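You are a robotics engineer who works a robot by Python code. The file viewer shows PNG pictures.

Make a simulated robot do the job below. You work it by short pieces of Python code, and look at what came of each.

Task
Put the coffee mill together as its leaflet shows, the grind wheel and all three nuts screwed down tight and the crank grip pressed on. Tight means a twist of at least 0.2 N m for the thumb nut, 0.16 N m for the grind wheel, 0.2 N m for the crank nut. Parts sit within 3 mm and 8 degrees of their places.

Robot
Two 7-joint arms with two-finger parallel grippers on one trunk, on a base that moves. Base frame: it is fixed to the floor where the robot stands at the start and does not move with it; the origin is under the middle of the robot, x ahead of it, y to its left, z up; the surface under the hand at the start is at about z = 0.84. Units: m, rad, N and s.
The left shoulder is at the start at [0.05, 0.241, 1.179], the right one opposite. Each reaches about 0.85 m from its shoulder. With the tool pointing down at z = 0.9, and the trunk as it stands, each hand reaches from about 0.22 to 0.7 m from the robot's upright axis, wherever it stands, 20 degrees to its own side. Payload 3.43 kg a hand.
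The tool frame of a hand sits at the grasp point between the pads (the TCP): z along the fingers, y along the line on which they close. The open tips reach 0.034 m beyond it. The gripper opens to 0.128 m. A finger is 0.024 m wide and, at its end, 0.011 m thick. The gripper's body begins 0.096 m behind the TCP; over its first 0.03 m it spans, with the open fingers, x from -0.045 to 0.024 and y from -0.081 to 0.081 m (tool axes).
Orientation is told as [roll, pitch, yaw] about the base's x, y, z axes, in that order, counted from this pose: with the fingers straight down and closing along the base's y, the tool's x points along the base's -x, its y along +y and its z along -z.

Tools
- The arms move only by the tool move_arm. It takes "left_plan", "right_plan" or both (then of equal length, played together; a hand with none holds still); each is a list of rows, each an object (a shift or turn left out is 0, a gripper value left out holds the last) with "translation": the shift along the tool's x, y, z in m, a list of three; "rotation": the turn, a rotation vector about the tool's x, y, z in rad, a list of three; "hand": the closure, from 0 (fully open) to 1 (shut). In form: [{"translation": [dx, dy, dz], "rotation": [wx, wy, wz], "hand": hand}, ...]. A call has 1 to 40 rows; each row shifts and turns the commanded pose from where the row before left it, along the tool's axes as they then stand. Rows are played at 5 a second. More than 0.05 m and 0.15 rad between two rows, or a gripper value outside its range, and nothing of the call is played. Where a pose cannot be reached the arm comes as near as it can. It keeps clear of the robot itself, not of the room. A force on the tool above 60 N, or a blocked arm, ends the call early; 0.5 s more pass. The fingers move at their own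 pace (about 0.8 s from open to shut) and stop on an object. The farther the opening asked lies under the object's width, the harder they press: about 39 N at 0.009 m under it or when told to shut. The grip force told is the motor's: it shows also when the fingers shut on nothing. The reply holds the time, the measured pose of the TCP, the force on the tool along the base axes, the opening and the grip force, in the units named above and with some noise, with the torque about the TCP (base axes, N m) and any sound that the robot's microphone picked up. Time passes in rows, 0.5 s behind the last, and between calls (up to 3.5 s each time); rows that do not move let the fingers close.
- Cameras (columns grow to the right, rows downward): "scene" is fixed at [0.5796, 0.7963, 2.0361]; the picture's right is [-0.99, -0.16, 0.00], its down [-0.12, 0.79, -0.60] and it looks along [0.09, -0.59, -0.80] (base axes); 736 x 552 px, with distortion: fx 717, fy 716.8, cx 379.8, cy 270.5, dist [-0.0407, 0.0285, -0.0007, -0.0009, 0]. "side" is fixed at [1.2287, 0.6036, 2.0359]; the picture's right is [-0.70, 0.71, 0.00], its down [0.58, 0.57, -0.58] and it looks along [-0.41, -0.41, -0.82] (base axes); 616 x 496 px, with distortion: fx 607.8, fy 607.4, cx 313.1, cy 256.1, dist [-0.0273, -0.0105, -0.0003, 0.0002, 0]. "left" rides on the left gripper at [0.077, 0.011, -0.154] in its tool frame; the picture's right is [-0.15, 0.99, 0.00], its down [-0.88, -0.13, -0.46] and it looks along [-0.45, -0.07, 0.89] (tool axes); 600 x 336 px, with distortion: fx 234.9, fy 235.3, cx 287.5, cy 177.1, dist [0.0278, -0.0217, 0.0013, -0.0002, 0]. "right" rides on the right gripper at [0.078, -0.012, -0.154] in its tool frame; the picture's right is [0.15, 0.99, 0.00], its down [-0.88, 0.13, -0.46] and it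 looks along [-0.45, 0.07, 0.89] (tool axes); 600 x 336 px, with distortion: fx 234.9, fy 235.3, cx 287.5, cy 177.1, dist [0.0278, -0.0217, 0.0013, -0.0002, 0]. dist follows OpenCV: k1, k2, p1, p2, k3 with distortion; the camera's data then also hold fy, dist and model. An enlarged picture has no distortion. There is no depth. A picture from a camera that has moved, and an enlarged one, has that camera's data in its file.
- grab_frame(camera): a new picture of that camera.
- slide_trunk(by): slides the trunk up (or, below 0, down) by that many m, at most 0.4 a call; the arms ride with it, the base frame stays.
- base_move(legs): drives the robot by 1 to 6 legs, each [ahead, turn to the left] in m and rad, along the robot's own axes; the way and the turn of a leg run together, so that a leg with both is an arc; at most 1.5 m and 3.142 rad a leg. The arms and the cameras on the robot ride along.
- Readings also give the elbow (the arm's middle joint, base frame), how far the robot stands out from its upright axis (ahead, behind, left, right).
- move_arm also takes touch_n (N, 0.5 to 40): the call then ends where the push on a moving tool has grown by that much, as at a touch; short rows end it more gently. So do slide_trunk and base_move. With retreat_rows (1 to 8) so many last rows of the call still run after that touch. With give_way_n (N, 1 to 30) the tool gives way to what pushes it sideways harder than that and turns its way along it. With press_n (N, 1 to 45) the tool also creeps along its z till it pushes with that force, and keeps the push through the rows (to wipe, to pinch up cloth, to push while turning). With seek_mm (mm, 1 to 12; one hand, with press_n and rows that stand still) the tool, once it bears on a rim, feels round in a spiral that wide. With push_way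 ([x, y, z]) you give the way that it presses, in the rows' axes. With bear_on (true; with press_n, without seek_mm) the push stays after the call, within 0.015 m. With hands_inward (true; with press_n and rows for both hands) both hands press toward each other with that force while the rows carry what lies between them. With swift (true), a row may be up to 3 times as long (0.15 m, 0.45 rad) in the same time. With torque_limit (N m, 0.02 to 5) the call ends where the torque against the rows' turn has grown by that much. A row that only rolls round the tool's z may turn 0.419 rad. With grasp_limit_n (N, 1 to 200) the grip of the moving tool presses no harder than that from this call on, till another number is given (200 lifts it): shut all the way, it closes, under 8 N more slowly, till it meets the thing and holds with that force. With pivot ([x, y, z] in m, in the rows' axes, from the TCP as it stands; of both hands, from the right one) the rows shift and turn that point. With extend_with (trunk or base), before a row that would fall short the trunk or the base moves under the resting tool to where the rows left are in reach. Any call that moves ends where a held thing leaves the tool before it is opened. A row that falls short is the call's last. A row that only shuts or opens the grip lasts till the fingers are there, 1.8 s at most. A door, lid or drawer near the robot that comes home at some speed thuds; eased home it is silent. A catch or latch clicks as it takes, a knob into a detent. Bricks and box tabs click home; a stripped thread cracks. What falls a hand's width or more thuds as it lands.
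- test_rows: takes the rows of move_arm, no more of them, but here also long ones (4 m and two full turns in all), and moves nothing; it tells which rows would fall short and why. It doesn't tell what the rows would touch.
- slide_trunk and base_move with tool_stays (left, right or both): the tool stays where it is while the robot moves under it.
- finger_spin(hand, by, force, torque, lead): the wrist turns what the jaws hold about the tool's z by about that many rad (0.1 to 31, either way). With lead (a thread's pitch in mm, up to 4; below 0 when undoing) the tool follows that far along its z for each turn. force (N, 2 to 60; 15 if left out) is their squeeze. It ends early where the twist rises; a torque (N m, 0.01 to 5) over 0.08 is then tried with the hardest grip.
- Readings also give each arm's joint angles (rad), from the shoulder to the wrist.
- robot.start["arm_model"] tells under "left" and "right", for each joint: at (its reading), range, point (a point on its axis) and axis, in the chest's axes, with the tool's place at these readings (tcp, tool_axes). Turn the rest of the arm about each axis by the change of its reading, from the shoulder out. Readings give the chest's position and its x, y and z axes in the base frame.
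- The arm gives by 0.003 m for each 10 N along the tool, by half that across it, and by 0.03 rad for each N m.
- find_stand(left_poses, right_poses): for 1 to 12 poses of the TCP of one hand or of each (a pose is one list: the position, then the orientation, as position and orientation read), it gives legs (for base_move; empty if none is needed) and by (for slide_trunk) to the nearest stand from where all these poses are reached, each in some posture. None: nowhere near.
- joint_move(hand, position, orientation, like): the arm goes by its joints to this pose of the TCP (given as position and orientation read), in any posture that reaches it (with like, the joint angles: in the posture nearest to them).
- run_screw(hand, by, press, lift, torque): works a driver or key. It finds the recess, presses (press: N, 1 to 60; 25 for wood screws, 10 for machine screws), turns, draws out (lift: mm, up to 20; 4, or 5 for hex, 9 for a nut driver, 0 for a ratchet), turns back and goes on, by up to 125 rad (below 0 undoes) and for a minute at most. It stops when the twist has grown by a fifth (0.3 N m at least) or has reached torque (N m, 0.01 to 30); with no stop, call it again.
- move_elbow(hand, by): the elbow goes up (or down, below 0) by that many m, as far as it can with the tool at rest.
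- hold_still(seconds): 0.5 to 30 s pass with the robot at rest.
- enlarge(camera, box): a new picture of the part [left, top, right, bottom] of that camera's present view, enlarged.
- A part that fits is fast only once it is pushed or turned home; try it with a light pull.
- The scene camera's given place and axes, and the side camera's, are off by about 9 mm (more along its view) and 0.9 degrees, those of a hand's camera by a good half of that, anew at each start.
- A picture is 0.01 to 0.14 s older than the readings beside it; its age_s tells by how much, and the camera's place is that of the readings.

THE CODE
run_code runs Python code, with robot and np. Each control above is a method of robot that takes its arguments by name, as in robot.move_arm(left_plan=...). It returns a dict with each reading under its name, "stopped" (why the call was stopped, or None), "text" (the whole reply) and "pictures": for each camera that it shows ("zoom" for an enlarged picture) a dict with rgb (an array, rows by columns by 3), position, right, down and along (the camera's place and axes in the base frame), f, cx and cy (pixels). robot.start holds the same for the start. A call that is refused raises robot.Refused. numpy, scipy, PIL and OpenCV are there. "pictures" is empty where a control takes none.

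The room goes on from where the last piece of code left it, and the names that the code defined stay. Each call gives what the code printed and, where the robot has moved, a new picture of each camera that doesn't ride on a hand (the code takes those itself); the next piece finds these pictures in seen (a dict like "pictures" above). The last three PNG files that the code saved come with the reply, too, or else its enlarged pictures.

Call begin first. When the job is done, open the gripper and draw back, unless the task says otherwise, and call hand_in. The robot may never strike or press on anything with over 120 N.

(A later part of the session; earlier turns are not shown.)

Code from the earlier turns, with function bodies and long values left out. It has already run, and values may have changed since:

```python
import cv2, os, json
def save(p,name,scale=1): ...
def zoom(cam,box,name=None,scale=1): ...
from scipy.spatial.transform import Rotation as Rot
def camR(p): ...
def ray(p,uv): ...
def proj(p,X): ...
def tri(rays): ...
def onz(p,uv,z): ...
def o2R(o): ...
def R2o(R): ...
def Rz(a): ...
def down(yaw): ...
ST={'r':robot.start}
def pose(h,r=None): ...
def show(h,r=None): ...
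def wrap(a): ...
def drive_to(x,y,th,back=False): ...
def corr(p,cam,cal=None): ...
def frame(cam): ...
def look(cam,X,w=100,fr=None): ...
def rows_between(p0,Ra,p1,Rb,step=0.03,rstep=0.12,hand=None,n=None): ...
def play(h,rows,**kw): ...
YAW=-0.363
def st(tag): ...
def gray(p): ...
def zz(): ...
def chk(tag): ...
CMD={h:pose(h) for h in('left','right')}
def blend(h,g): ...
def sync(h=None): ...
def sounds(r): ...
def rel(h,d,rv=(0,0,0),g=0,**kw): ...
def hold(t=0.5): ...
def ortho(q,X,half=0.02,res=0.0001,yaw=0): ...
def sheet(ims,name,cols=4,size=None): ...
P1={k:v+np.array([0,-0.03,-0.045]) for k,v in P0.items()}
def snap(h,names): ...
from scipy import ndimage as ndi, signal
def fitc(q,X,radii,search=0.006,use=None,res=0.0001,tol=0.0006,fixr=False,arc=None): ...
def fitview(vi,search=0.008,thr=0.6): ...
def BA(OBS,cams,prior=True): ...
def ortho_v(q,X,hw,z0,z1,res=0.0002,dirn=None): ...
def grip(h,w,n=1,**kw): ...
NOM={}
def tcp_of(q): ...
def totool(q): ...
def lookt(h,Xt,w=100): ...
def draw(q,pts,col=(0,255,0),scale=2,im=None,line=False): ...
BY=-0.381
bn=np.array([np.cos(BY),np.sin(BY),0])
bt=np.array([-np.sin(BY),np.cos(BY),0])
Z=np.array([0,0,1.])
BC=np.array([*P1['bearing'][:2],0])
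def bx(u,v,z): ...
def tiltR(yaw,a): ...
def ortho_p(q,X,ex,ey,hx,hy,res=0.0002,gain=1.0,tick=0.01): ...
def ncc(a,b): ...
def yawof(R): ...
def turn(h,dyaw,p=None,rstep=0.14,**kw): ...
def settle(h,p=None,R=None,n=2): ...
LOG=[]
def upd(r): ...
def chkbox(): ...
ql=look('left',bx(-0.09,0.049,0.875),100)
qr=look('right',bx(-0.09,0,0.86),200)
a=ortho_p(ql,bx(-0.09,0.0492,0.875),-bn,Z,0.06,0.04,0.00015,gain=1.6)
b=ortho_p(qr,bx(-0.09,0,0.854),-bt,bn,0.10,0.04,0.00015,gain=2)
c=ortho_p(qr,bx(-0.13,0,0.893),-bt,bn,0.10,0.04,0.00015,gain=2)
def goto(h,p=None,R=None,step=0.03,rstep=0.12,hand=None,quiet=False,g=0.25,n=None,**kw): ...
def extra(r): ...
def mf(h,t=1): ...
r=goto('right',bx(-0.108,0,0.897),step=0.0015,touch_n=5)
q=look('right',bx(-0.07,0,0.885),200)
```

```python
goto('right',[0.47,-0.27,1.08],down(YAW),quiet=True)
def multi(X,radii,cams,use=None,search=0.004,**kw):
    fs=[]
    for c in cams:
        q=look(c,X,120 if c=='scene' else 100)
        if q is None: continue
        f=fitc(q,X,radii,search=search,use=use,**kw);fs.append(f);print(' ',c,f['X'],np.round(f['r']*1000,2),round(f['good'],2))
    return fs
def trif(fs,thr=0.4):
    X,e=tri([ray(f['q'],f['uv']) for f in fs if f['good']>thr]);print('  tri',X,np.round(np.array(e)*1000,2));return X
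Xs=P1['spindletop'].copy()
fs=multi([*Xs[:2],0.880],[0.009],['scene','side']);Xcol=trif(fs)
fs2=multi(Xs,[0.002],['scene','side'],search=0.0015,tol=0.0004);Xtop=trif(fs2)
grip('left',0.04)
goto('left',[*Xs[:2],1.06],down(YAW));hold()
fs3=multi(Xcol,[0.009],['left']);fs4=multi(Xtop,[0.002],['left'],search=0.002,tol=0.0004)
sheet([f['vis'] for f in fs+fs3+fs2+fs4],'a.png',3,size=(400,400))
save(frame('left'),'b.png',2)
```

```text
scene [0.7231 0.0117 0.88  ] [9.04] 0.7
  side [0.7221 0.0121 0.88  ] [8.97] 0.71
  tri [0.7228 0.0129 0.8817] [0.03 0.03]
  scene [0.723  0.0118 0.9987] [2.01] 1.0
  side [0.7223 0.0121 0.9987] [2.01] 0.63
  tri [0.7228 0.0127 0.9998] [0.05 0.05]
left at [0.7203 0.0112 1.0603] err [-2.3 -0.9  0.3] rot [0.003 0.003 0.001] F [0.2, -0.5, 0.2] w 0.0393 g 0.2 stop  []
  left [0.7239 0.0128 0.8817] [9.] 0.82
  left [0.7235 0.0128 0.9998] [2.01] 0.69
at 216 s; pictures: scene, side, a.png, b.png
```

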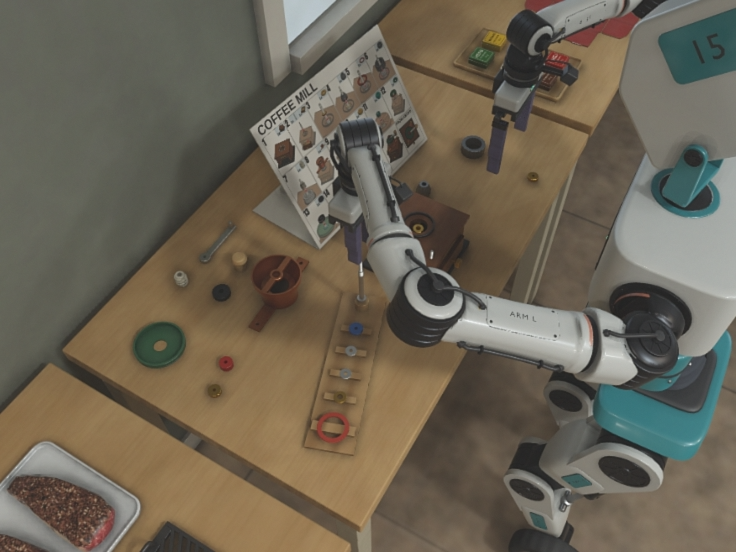

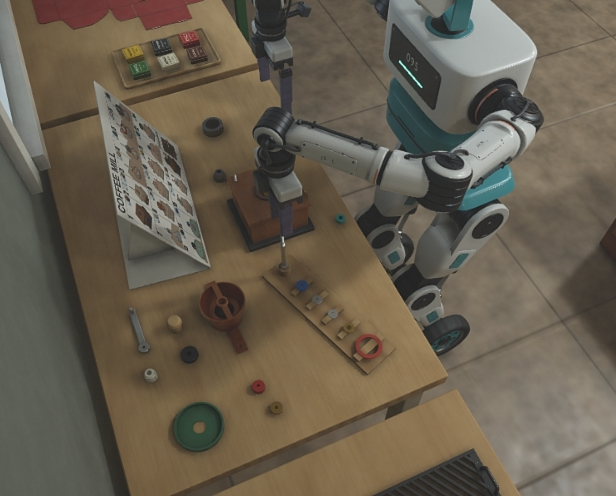

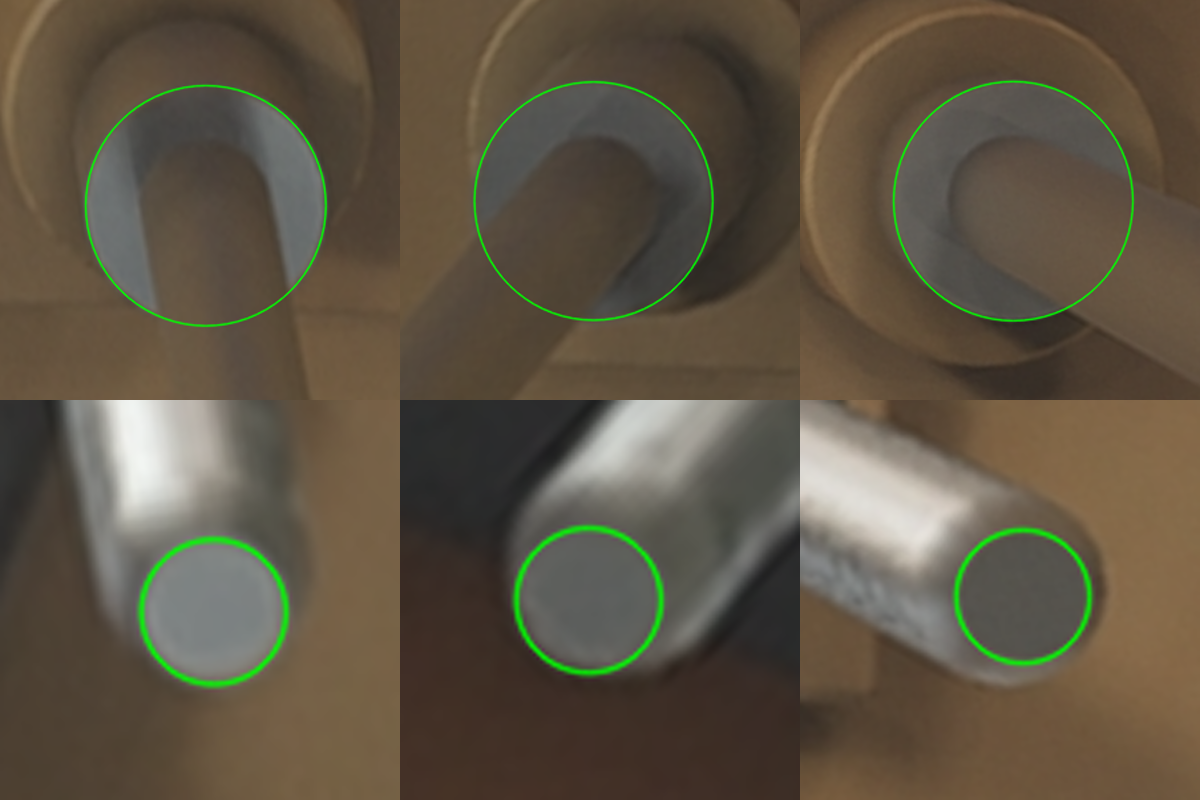

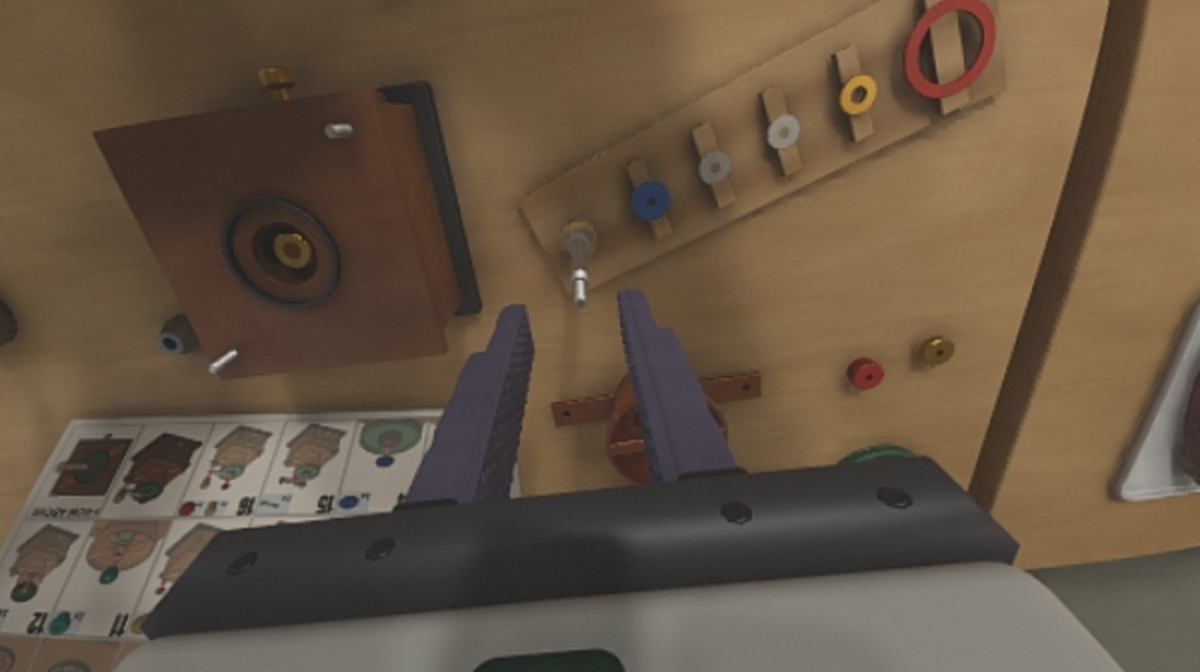

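```python
def oncmd(q):
    h=q['cam'];pn,Rn=NOM[h];p,R=CMD[h];raw=dict(q['raw']);raw['position']=p+R@pn;raw['right'],raw['down'],raw['along']=(R@Rn).T;raw['rgb']=q['rgb'];return corr(raw,h)
VIS=[]
def meas(h,X,radii,use=None,search=0.004,w=100,pr=True,**kw):
    q=oncmd(look(h,X,w));f=fitc(q,X,radii,search=search,use=use,**kw);VIS.append(f['vis'])
    if pr: print('  meas',f['X'],'d',np.round((f['X']-X)*1000,2)[:2],'r',np.round(f['r']*1000,2),round(f['good'],2))
    return f
def showvis(name='a.png',cols=4,size=(350,350)):
    if VIS: sheet(VIS[-12:],name,cols,size=size)
    VIS.clear()
def reloc(h,X,radii,thr=0.45,**kw):
    f=meas(h,X,radii,**kw)
    assert f['good']>thr,'bad fit'
    p,R=CMD[h];CMD[h]=(p+(np.array(X)-f['X']),R);return f
goto('left',[*Xcol[:2],0.935],step=0.02,g=0.3);hold()
reloc('left',Xcol,[0.009]);goto('left',[*Xcol[:2],0.935],g=0);hold()
f=meas('left',Xcol,[0.009]);print(CMD['left'][0])
if np.linalg.norm((f['X']-CMD['left'][0])[:2])<0.001:
    grip('left',0,grasp_limit_n=25);mf('left');show('left')
    r=rel('left',[0,0,0.04],step=0.004,touch_n=8);mf('left')
    save(lookt('left',[0,0,0.05]),'b.png',2)
showvis()
```

```text
left at [0.7231 0.0129 0.933 ] err [ 0.3  0.  -2. ] rot [0.003 0.001 0.002] F [0.0, -0.3, 0.5] w 0.0393 g 0.1 stop  []
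  meas [0.7236 0.0131 0.8817] d [0.72 0.18] r [8.99] 0.72
left at [0.7222 0.0129 0.9345] err [-0.6  0.  -0.5] rot [ 0.003  0.003 -0.001] F [0.3, -0.7, -0.4] w 0.0393 g 0.2 stop  []
  meas [0.7236 0.0129 0.8817] d [0.7 0. ] r [9.01] 0.76
[0.7228 0.0129 0.935 ]
left mean F [-0.23, -0.13, 0.0] T [-0.03, 0.02, -0.01] []
left p [0.7222 0.013  0.9345] o [ 0.003  0.005 -0.363] F [-0.5, 0.5, 0.1] T [-0.03, 0.02, -0.01] w 0.0095 g 24.6 stop None
left at [0.7238 0.0125 0.9741] err [ 1.  -0.4 -0.9] rot [ 0.003  0.003 -0.001] F [-0.1, -0.8, -0.1] w 0.0095 g 24.4 stop  []
left mean F [-0.08, -0.26, -1.0] T [0.0, 0.0, -0.01] []
at 225 s; pictures: scene, side, b.png, a.png
```

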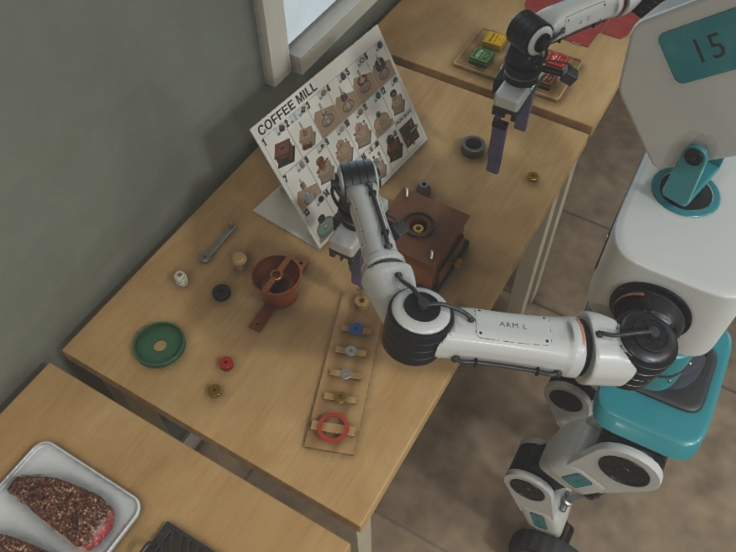

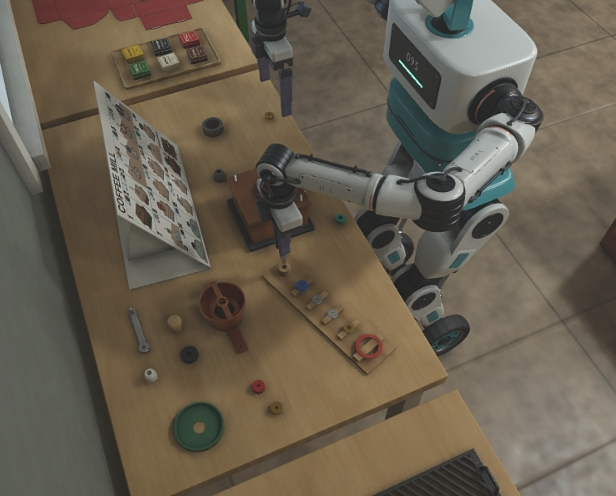

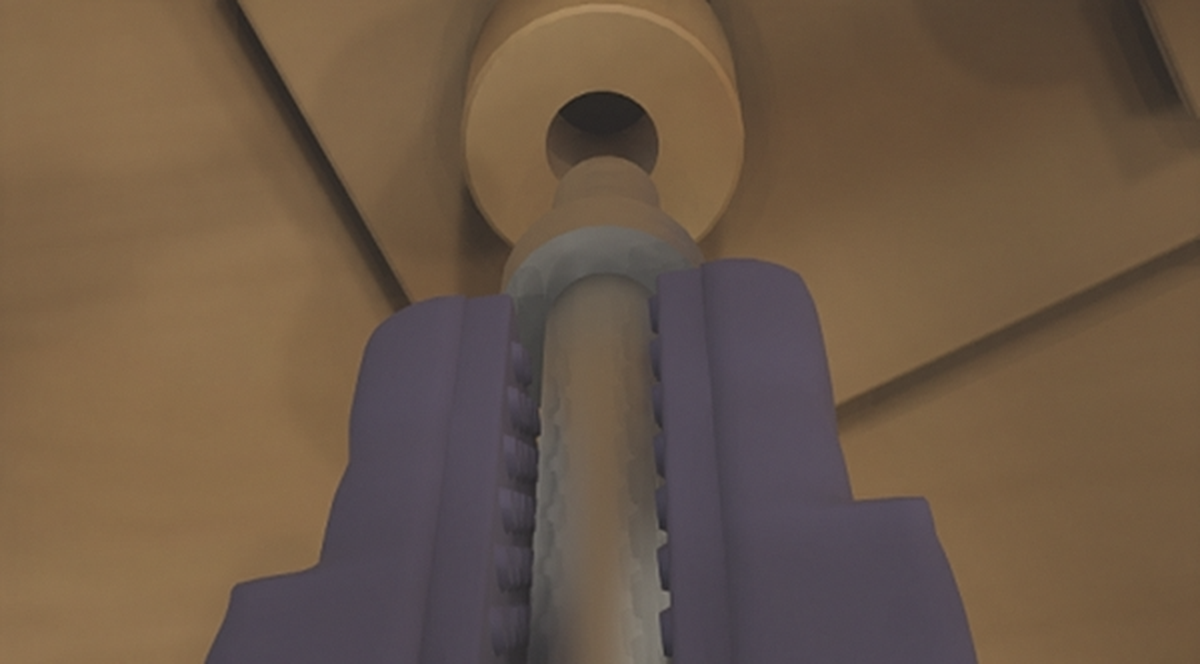

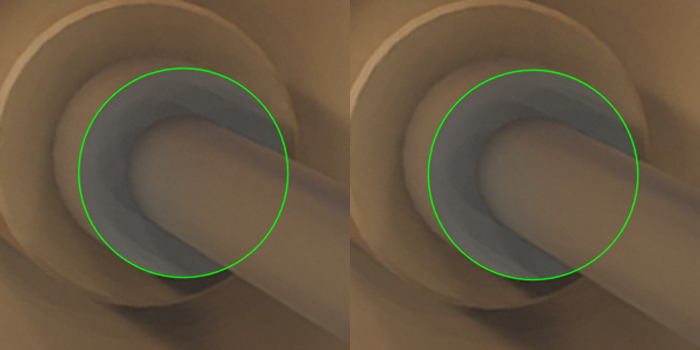

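```python
goto('left',[*Xcol[:2],1.075],down(YAW),quiet=True)
goto('left',[*BC[:2],1.075],quiet=True);goto('left',[*BC[:2],1.035],step=0.01);hold()
def observe(h,X,heading,dist=0.15,dz=0.05,tilt=0.35,**kw):
    d=np.array([np.cos(heading),np.sin(heading),0]);return goto(h,np.array(X)-dist*d+dz*Z,tiltR(heading,tilt),hand=0,**kw)
observe('right',bx(0,0,0.95),BY+0.95,0.15,0.06,0.35);hold()
qs=[look(c,bx(0,0,0.95),100 if c!='scene' else 120) for c in('left','right','side','scene')]
sheet([q['rgb'] for q in qs],'a.png',2)
sheet([ortho_v(q,BC,0.025,0.92,1.0,0.0001) for q in qs[1:3]],'b.png',2)
```

```text
left at [ 0.6295 -0.1364  1.0342] err [ 0.   0.8 -0.8] rot [ 0.003 -0.    -0.001] F [1.0, -0.1, -1.2] w 0.0095 g 23.8 stop  []
right at [ 0.5027 -0.2179  1.009 ] err [-0.4  0.1 -1. ] rot [-0.005  0.     0.003] F [-0.1, -0.3, 0.9] w 0.1279 g 0.0 stop  []
at 232 s; pictures: scene, side, a.png, b.png
```

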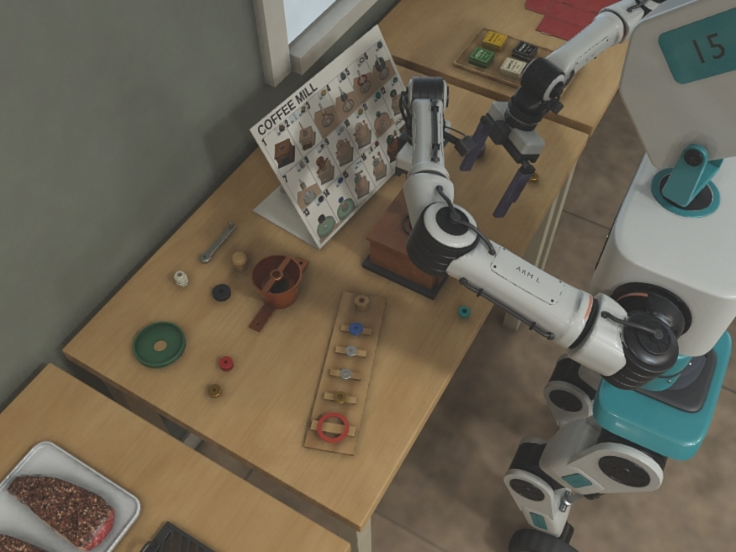

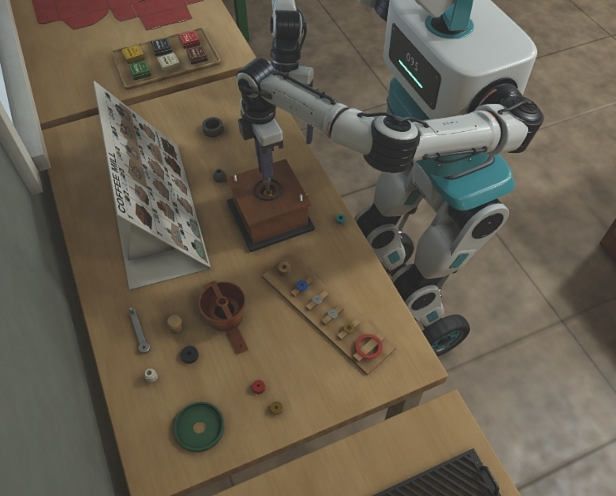

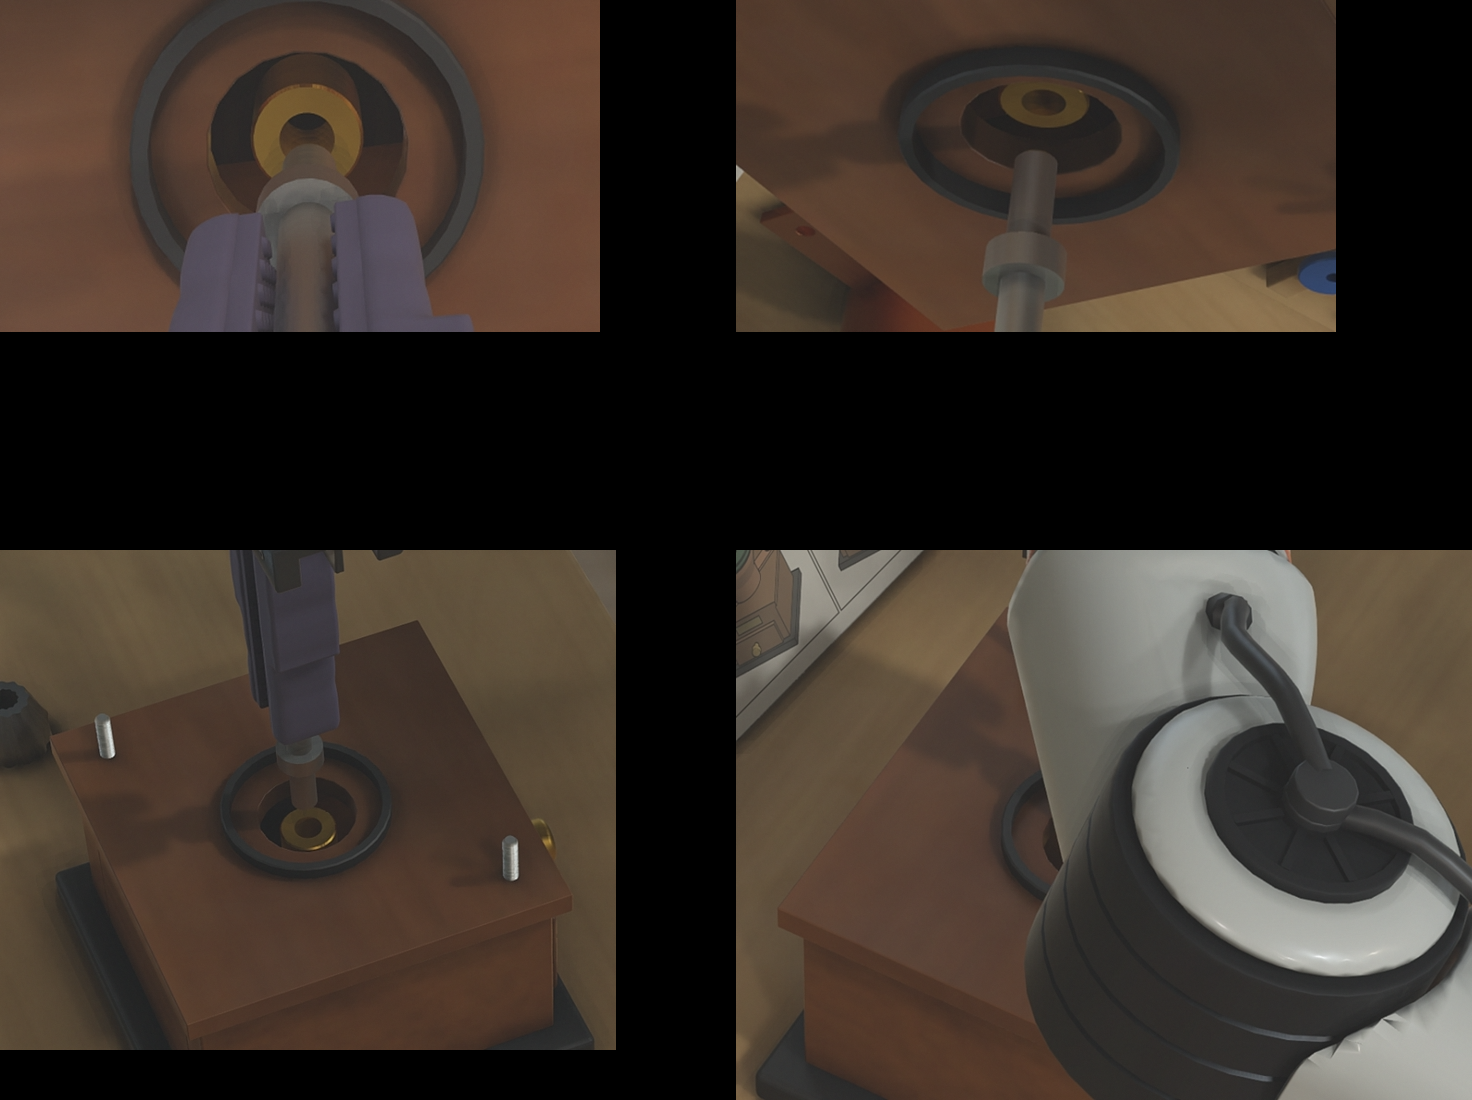

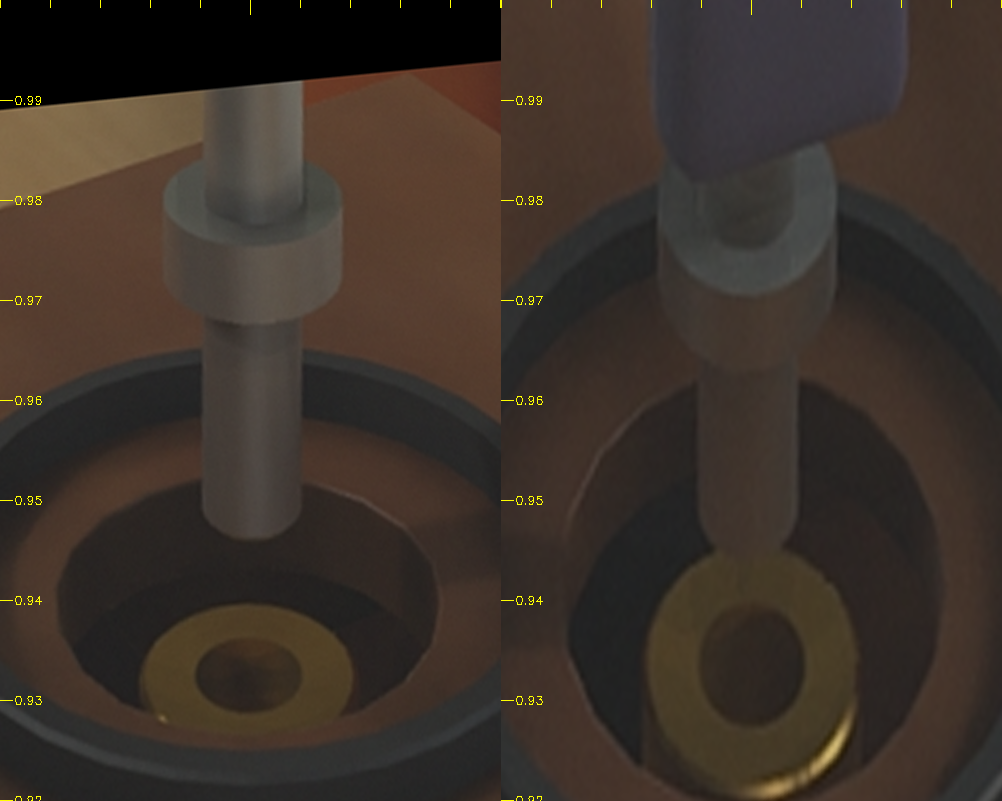

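```python
def latc(q,X,z0,z1,r,search=0.003,dr=0.0004,res=0.00005):
    d=np.array(X)-q['position'];d[2]=0;d/=np.linalg.norm(d); t=np.array([d[1],-d[0],0])
    hw=r+search+0.002;a=np.arange(-hw,hw+1e-9,res);z=np.linspace(z1,z0,30);aa,zz=np.meshgrid(a,z)
    P=np.array([X[0],X[1],0])+aa.ravel()[:,None]*t+zz.ravel()[:,None]*Z
    uv=proj(q,P).reshape(aa.shape+(2,)).astype(np.float32)
    im=cv2.remap(np.asarray(q['rgb']).astype(np.float32),uv[...,0],uv[...,1],cv2.INTER_CUBIC)
    L=np.log(np.maximum(im,0)+12);g=ndi.gaussian_filter1d(ndi.gaussian_filter1d(L,2,axis=0),2.5,axis=1,order=1);g=np.sqrt(np.linalg.norm(g,axis=2)).mean(0)
    cs=np.arange(-search,search,0.00001);rs=np.arange(r-dr,r+dr,0.00002)
    sc=np.interp(cs[:,None]+rs,a,g)*np.interp(cs[:,None]-rs,a,g);i,j=np.unravel_index(sc.argmax(),sc.shape)
    vis=cv2.resize(np.clip(im*1.5,0,255).astype(np.uint8),(350,350))
    for s in(1,-1): x=int((cs[i]+s*rs[j]+hw)/(2*hw)*350);cv2.line(vis,(x,0),(x,100),(0,255,0),1)
    VIS.append(vis)
    return t,cs[i],rs[j]
def solve_lat(L):
    A=np.array([l[0][:2] for l in L]);b=np.array([l[1] for l in L]);x=np.linalg.lstsq(np.vstack([A,0.03*np.eye(2)]),np.r_[b,0,0],rcond=None)[0]
    print('  lat',np.round(b*1000,2),'-> err xy',np.round(x*1000,2),'resid',np.round((A@x-b)*1000,2));return np.r_[x,0]
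def foot_err(ztip):
    L=[]
    for c in('left','right','side'):
        q=look(c,bx(0,0,0.94),100);f=fitc(q,P1['bearing'],[0.0053,0.0105],use=[0,1] if c!='left' else [1],search=0.003);VIS.append(f['vis'])
        t,cc,rr=latc(q,BC,ztip+0.001,ztip+(0.012 if c!='left' else 0.007),0.005);print(c,round(cc*1000,2),round(rr*1000,2),round((f['X']-BC)@t*1000,2),round(f['good'],2))
        L.append((t,cc-(f['X']-BC)@t))
    return solve_lat(L)
e=foot_err(0.9505)
rel('left',-e+[0,0,-0.0125],step=0.003);hold()
VIS.clear();e=foot_err(0.938);showvis(cols=6,size=(300,300))
```

```text
left 0.52 5.12 -0.94 0.7
right 0.12 5.02 -0.16 0.84
side -0.36 5.04 0.01 0.76
  lat [ 1.46  0.28 -0.37] -> err xy [-0.75 -1.17] resid [-0.07  0.25  0.23]
left at [ 0.6315 -0.1361  1.0212] err [ 1.3 -0.3 -1.1] rot [0.001 0.001 0.   ] F [0.0, -0.4, -1.4] w 0.0095 g 23.9 stop  []
left -2.01 5.06 -0.61 0.4
right -0.42 4.98 -0.16 0.61
side -0.16 5.06 -0.05 0.52
  lat [-1.4  -0.26 -0.11] -> err xy [0.99 1.04] resid [ 0.01 -0.02 -0.02]
at 234 s; pictures: scene, side, a.png
```

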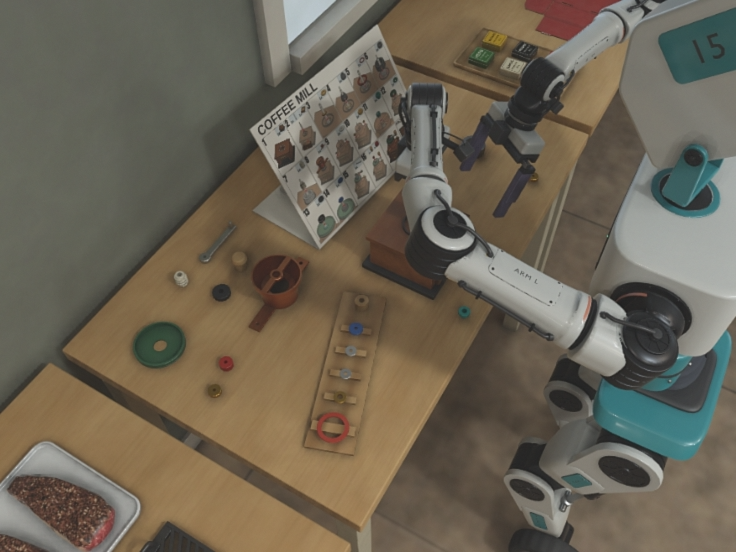

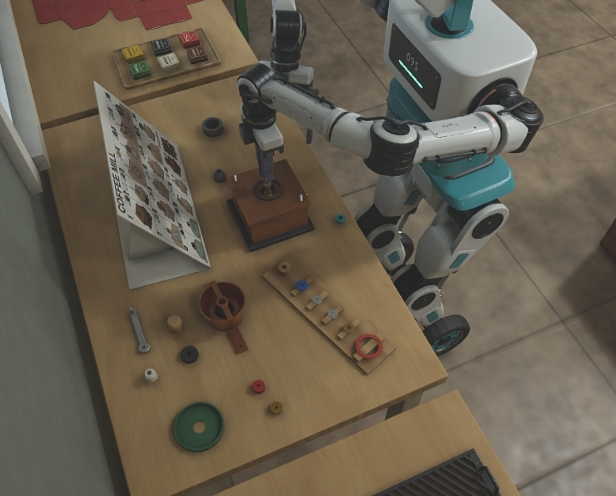

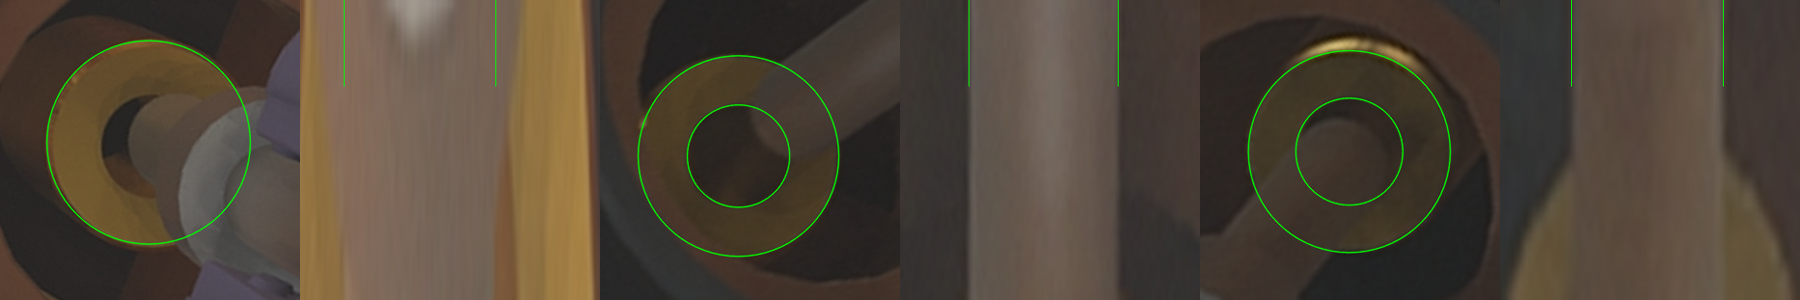

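```python
q=look('left',bx(0,0,0.94),100)
f=fitc(q,P1['bearing'],[0.0053,0.0105],use=[0],search=0.003);print(f['X'],f['good'],f['r'])
zc=CMD['left'][0][2]-(0.935-0.8817)
f2=fitc(q,np.array([*BC[:2],zc]),[0.009],search=0.003);print(f2['X'],f2['good'],f2['r'],np.round((f2['X']-f['X'])*1000,2))
sheet([ortho_v(q,f['X'],0.015,0.90,0.99,0.0001),cv2.resize(f['vis'],(500,500)),cv2.resize(f2['vis'],(500,500))],'a.png',3)
```

```text
[ 0.6298 -0.1368  0.9337] 0.6 [0.0053]
[ 0.6309 -0.1356  0.969 ] 0.5111111111111111 [0.0089] [ 1.09  1.18 35.34]
at 234 s; pictures: a.png
```

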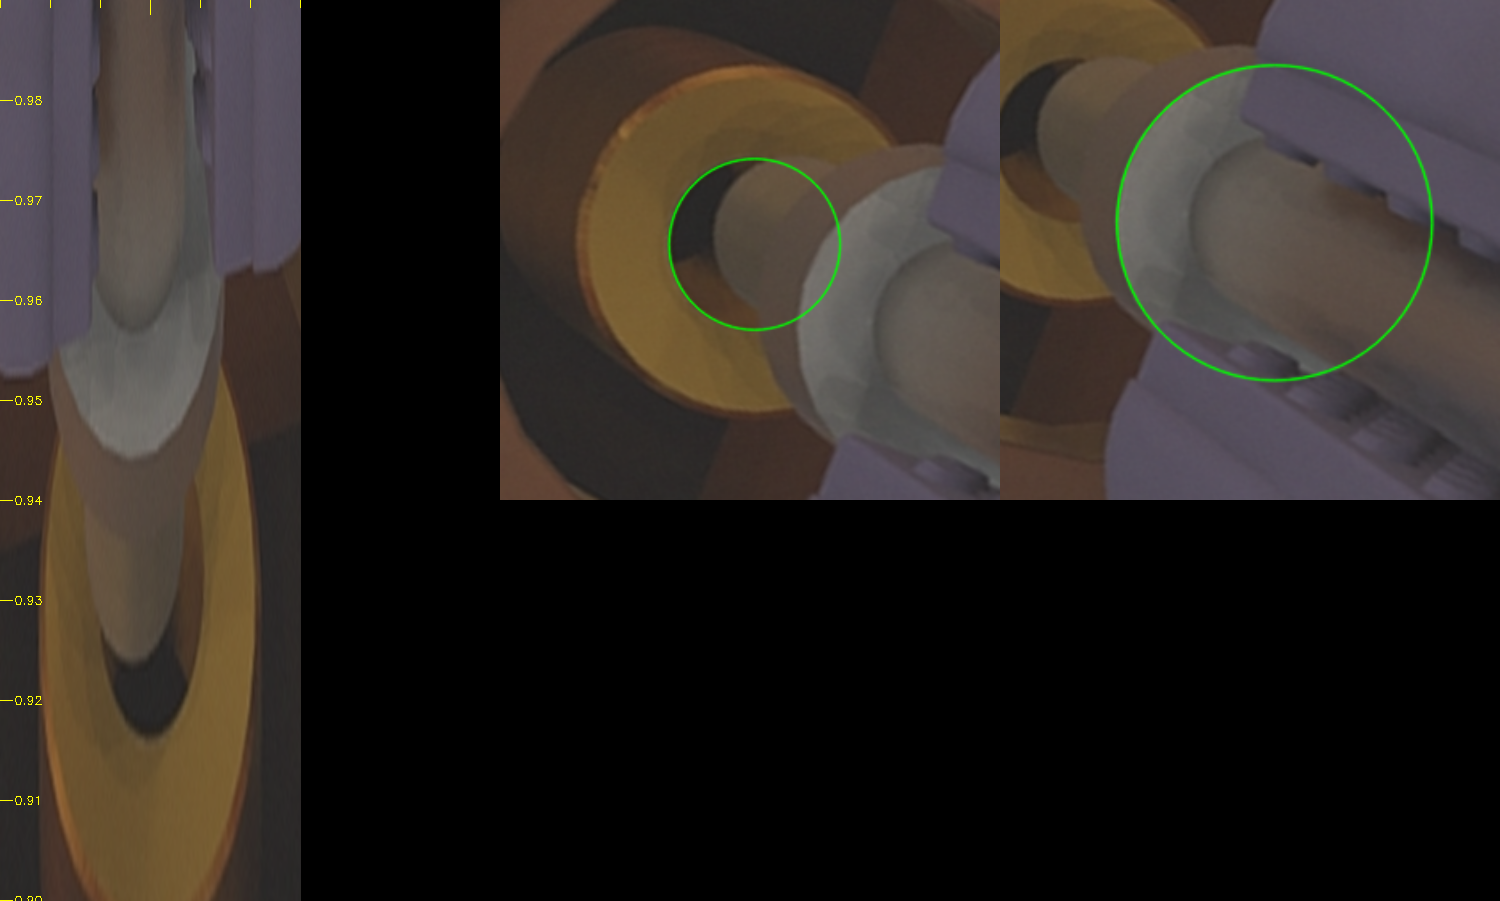

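```python
def sp_err():
    q=oncmd(look('left',bx(0,0,0.94),100))
    f=fitc(q,P1['bearing'],[0.0053,0.0105],use=[0],search=0.003,fixr=True)
    zc=CMD['left'][0][2]-(0.935-0.8817)
    f2=fitc(q,np.array([*BC[:2],zc]),[0.009],search=0.003,fixr=True);e=(f2['X']-f['X'])*[1,1,0];print('err',np.round(e*1000,2),f['good'],f2['good']);return e
rel('left',[-0.00105,-0.0011,0]);hold();e=sp_err()
if np.linalg.norm(e)<0.0006:
    r=rel('left',-e*0.8+[0,0,-0.006],step=0.001,touch_n=3);mf('left')
    if not r['stopped']:
        r=rel('left',[0,0,-0.026],step=0.002,touch_n=5);mf('left')
print(CMD['left'][0], 'seat expected at',0.9337+0.008+0.0533)
sheet([ortho_v(look(c,bx(0,0,0.95),100),BC,0.025,0.92,1.0,0.0001) for c in('right','side')],'b.png',2)
```

```text
left at [ 0.6299 -0.1365  1.0225] err [0.7 0.4 0.2] rot [0. 0. 0.] F [-0.2, 0.2, -0.6] w 0.0095 g 24.2 stop  []
err [0.05 1.   0.  ] 0.5777777777777777 0.43333333333333335
[ 0.6292 -0.1369  1.0223] seat expected at 0.995
at 235 s; pictures: scene, side, b.png
```

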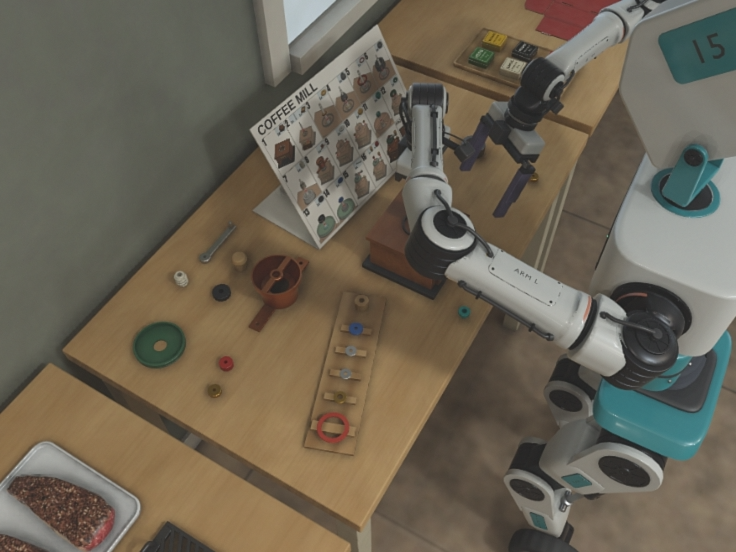

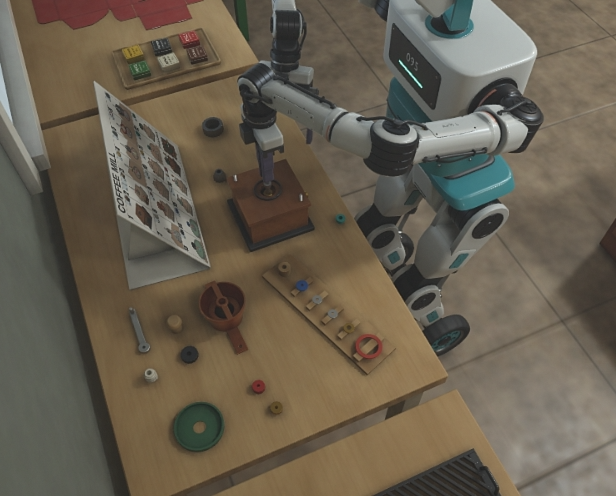

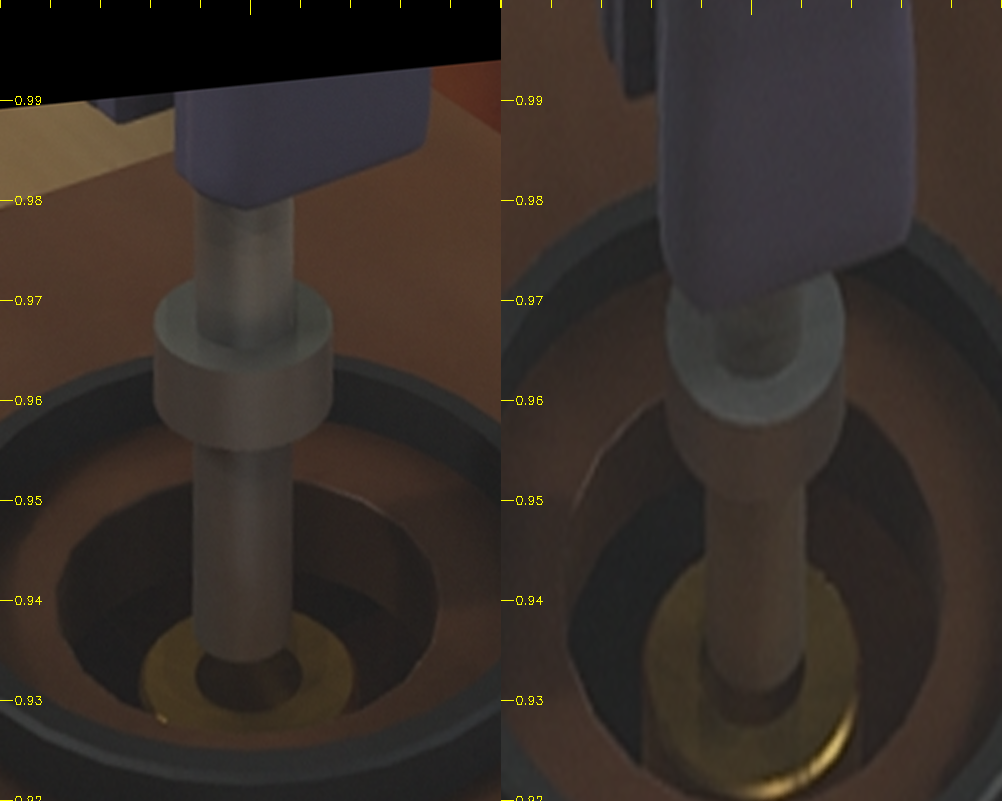

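```python
for i in range(8):
    e=sp_err()
    if np.linalg.norm(e)<0.0002: break
    rel('left',-e*0.8,quiet=True);hold()
print(CMD['left'][0],pose('left')[0])
```

```text
err [0.03 1.01 0.  ] 0.5666666666666667 0.4888888888888889
err [ 0.5  -0.18  0.  ] 0.5777777777777777 0.45555555555555555
err [ 0.42 -0.15  0.  ] 0.5777777777777777 0.5
err [-0.33 -0.45  0.  ] 0.5888888888888889 0.4666666666666667
err [0.23 0.35 0.  ] 0.5777777777777777 0.4666666666666667
err [-0.77  0.1   0.  ] 0.43333333333333335 0.4111111111111111
err [0.26 0.27 0.  ] 0.43333333333333335 0.5111111111111111
err [-0.18 -0.77  0.  ] 0.5666666666666667 0.43333333333333335
[ 0.6291 -0.137   1.0223] [ 0.6316 -0.1372  1.0199]
at 243 s; pictures: scene, side, 685_zoom.png, 689_zoom.png, 693_zoom.png
```

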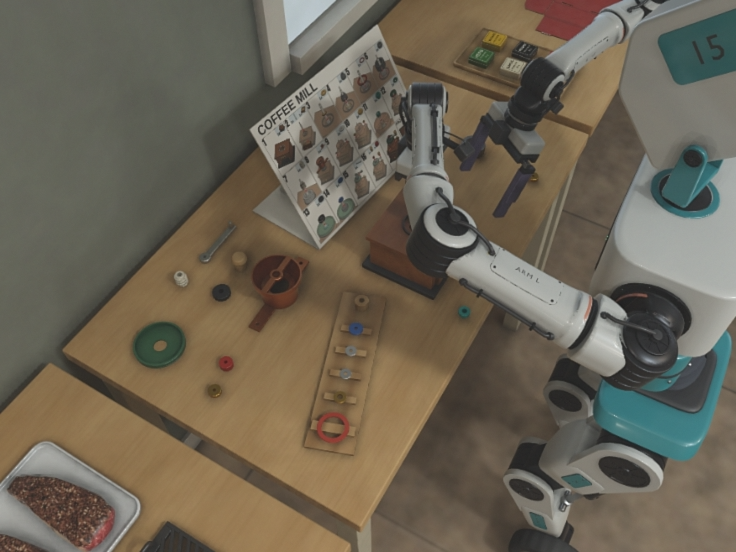

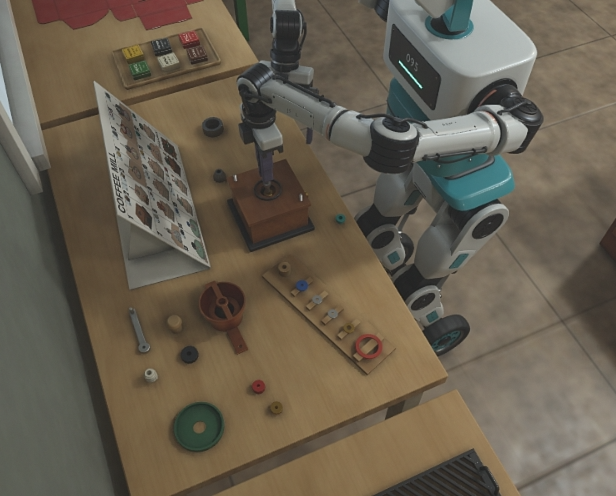

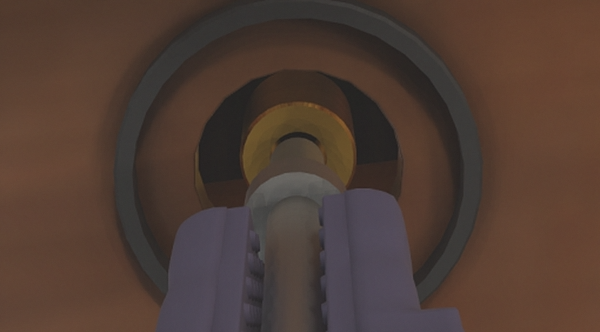

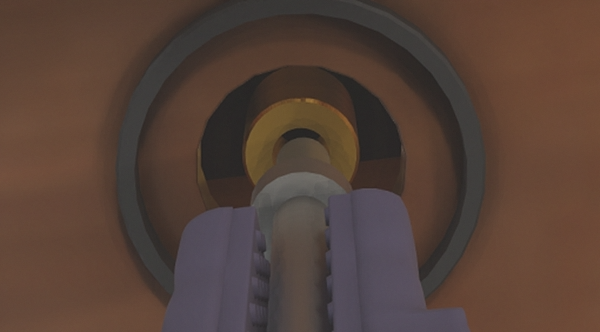

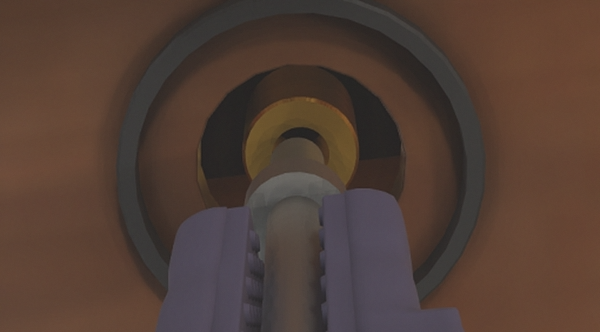

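```python
r=rel('left',[0,0.0003,-0.008],step=0.001,touch_n=4);mf('left');sp_err()
if not r['stopped']:
    r=rel('left',[0,0,-0.024],step=0.002,touch_n=5);mf('left')
print(CMD['left'][0], 'seat expected at',0.9337+0.008+0.0533)
sheet([ortho_v(look(c,bx(0,0,0.95),100),BC,0.025,0.92,1.0,0.0001) for c in('right','side')],'b.png',2)
```

```text
left at [ 0.6305 -0.1376  1.0139] err [ 1.4 -0.9 -0.4] rot [-0.    -0.    -0.002] F [-0.7, -0.3, -0.6] w 0.0095 g 24.4 stop  []
left mean F [0.23, 0.07, -1.0] T [0.0, 0.02, 0.03] []
err [0.17 0.27 0.  ] 0.43333333333333335 0.4777777777777778
left at [ 0.6291 -0.1376  0.994 ] err [ 0.  -0.9  3.7] rot [ 0.002 -0.001  0.001] F [0.3, -0.3, 0.5] w 0.0095 g 24.4 stop stopped in row 12 (left hand): the force on the tool changed by as much as  []
left mean F [0.26, -0.03, 0.07] T [0.03, 0.01, 0.02] []
[ 0.6291 -0.1367  0.994 ] seat expected at 0.995
at 250 s; pictures: scene, side, b.png
```

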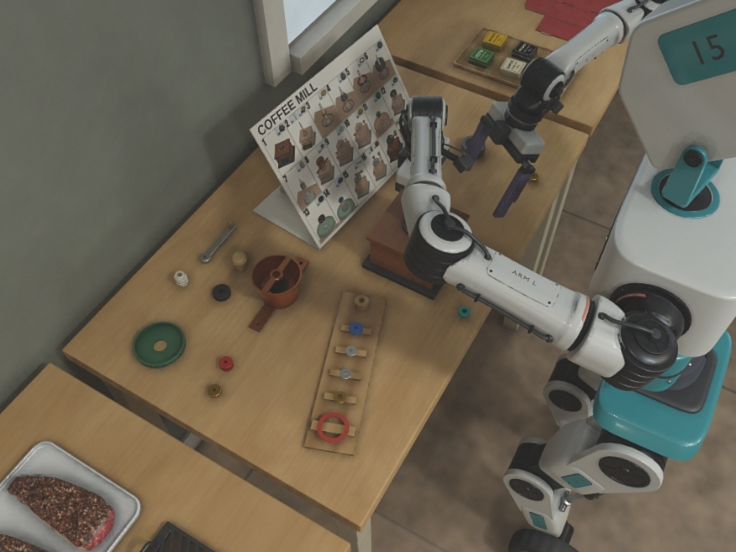

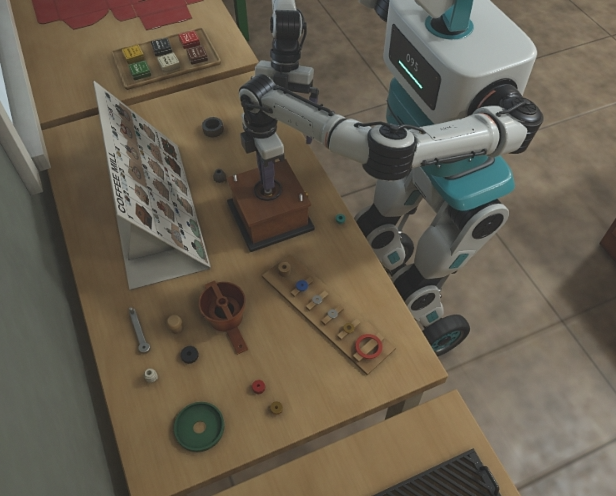

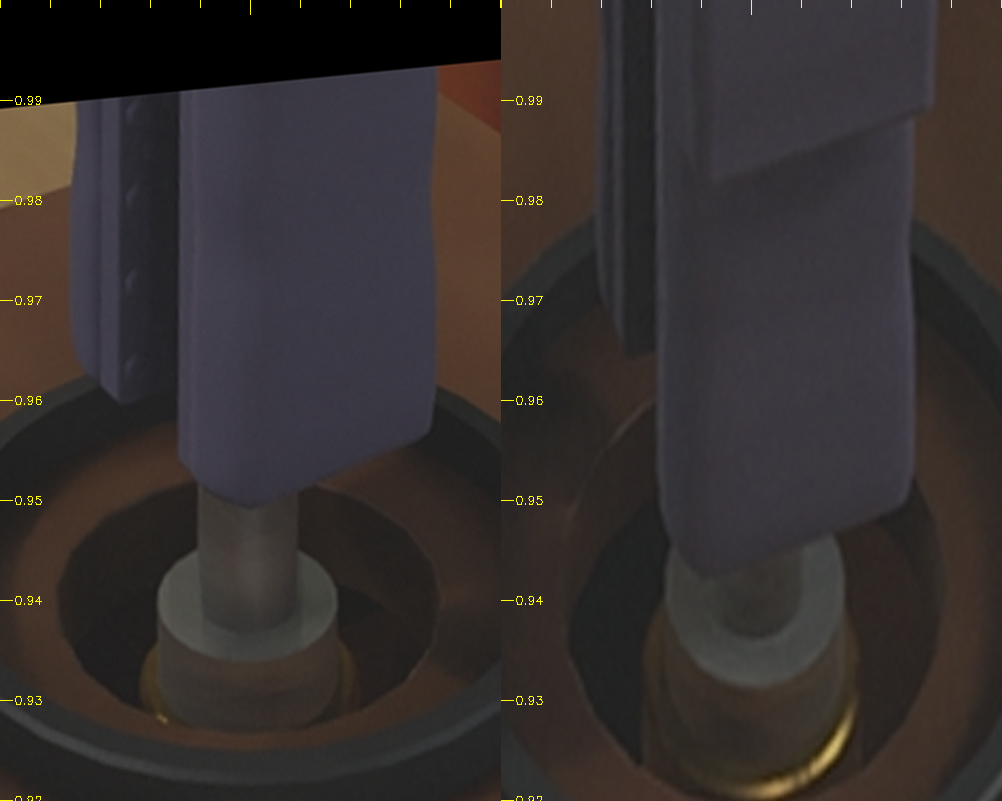

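```python
r=rel('left',[0,0,-0.005],step=0.001,touch_n=10);mf('left')
grip('left',0.04);hold()
goto('left',[*BC[:2],1.12],step=0.02,g=0.3);hold()
Xt=bx(0,0,1.0598)
fs=multi(Xt,[0.002],['left','right','side'],search=0.004,tol=0.0004);Xt=trif(fs)
VIS+= [f['vis'] for f in fs]
goto('left',[0.65,0.15,1.12],quiet=True);grip('left',0.004)
fs=multi(Xt,[0.002],['scene','side'],search=0.003,tol=0.0004)
goto('left',[0.65,0.15,0.89],g=0.4);settle('left');
r=rel('left',[0,0,-0.02],step=0.002,touch_n=3);print(CMD['left'][0]);rel('left',[0,0,0.06],g=0.3)
showvis()
save(look('right',bx(0,0,1.0),160),'b.png',2)
```

```text
left at [ 0.6294 -0.1369  0.995 ] err [ 0.3 -0.2  6. ] rot [0.001 0.002 0.   ] F [0.2, -0.2, 0.9] w 0.0095 g 24.4 stop stopped in row 5 (left hand): the force on the tool changed by as much as w []
left mean F [-0.03, -0.01, 0.13] T [0.0, 0.0, -0.01] []
left at [ 0.6284 -0.1352  1.1201] err [-1.1  2.   0.1] rot [-0.002  0.003 -0.001] F [-0.6, 0.0, 1.2] w 0.04 g 0.0 stop  []
  left [ 0.6302 -0.1376  1.0598] [2.02] 0.4
  right [ 0.6316 -0.1372  1.0598] [2.04] 0.3
  side [ 0.6302 -0.1354  1.0598] [2.09] 0.39
Traceback (most recent call last):
  File "code38", line 6, in <module>
    fs=multi(Xt,[0.002],['left','right','side'],search=0.004,tol=0.0004);Xt=trif(fs)
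                                                                            ~~~~^^^^
  File "code30", line 11, in trif
    X,e=tri([ray(f['q'],f['uv']) for f in fs if f['good']>thr]);print('  tri',X,np.round(np.array(e)*1000,2));return X
        ~~~^^^^^^^^^^^^^^^^^^^^^^^^^^^^^^^^^^^^^^^^^^^^^^^^^^^^
  File "code5", line 27, in tri
    X=np.linalg.solve(A,b)
numpy.linalg.LinAlgError: Singular matrix
at 256 s; pictures: scene, side, 715_zoom.png, 717_zoom.png, 719_zoom.png
```

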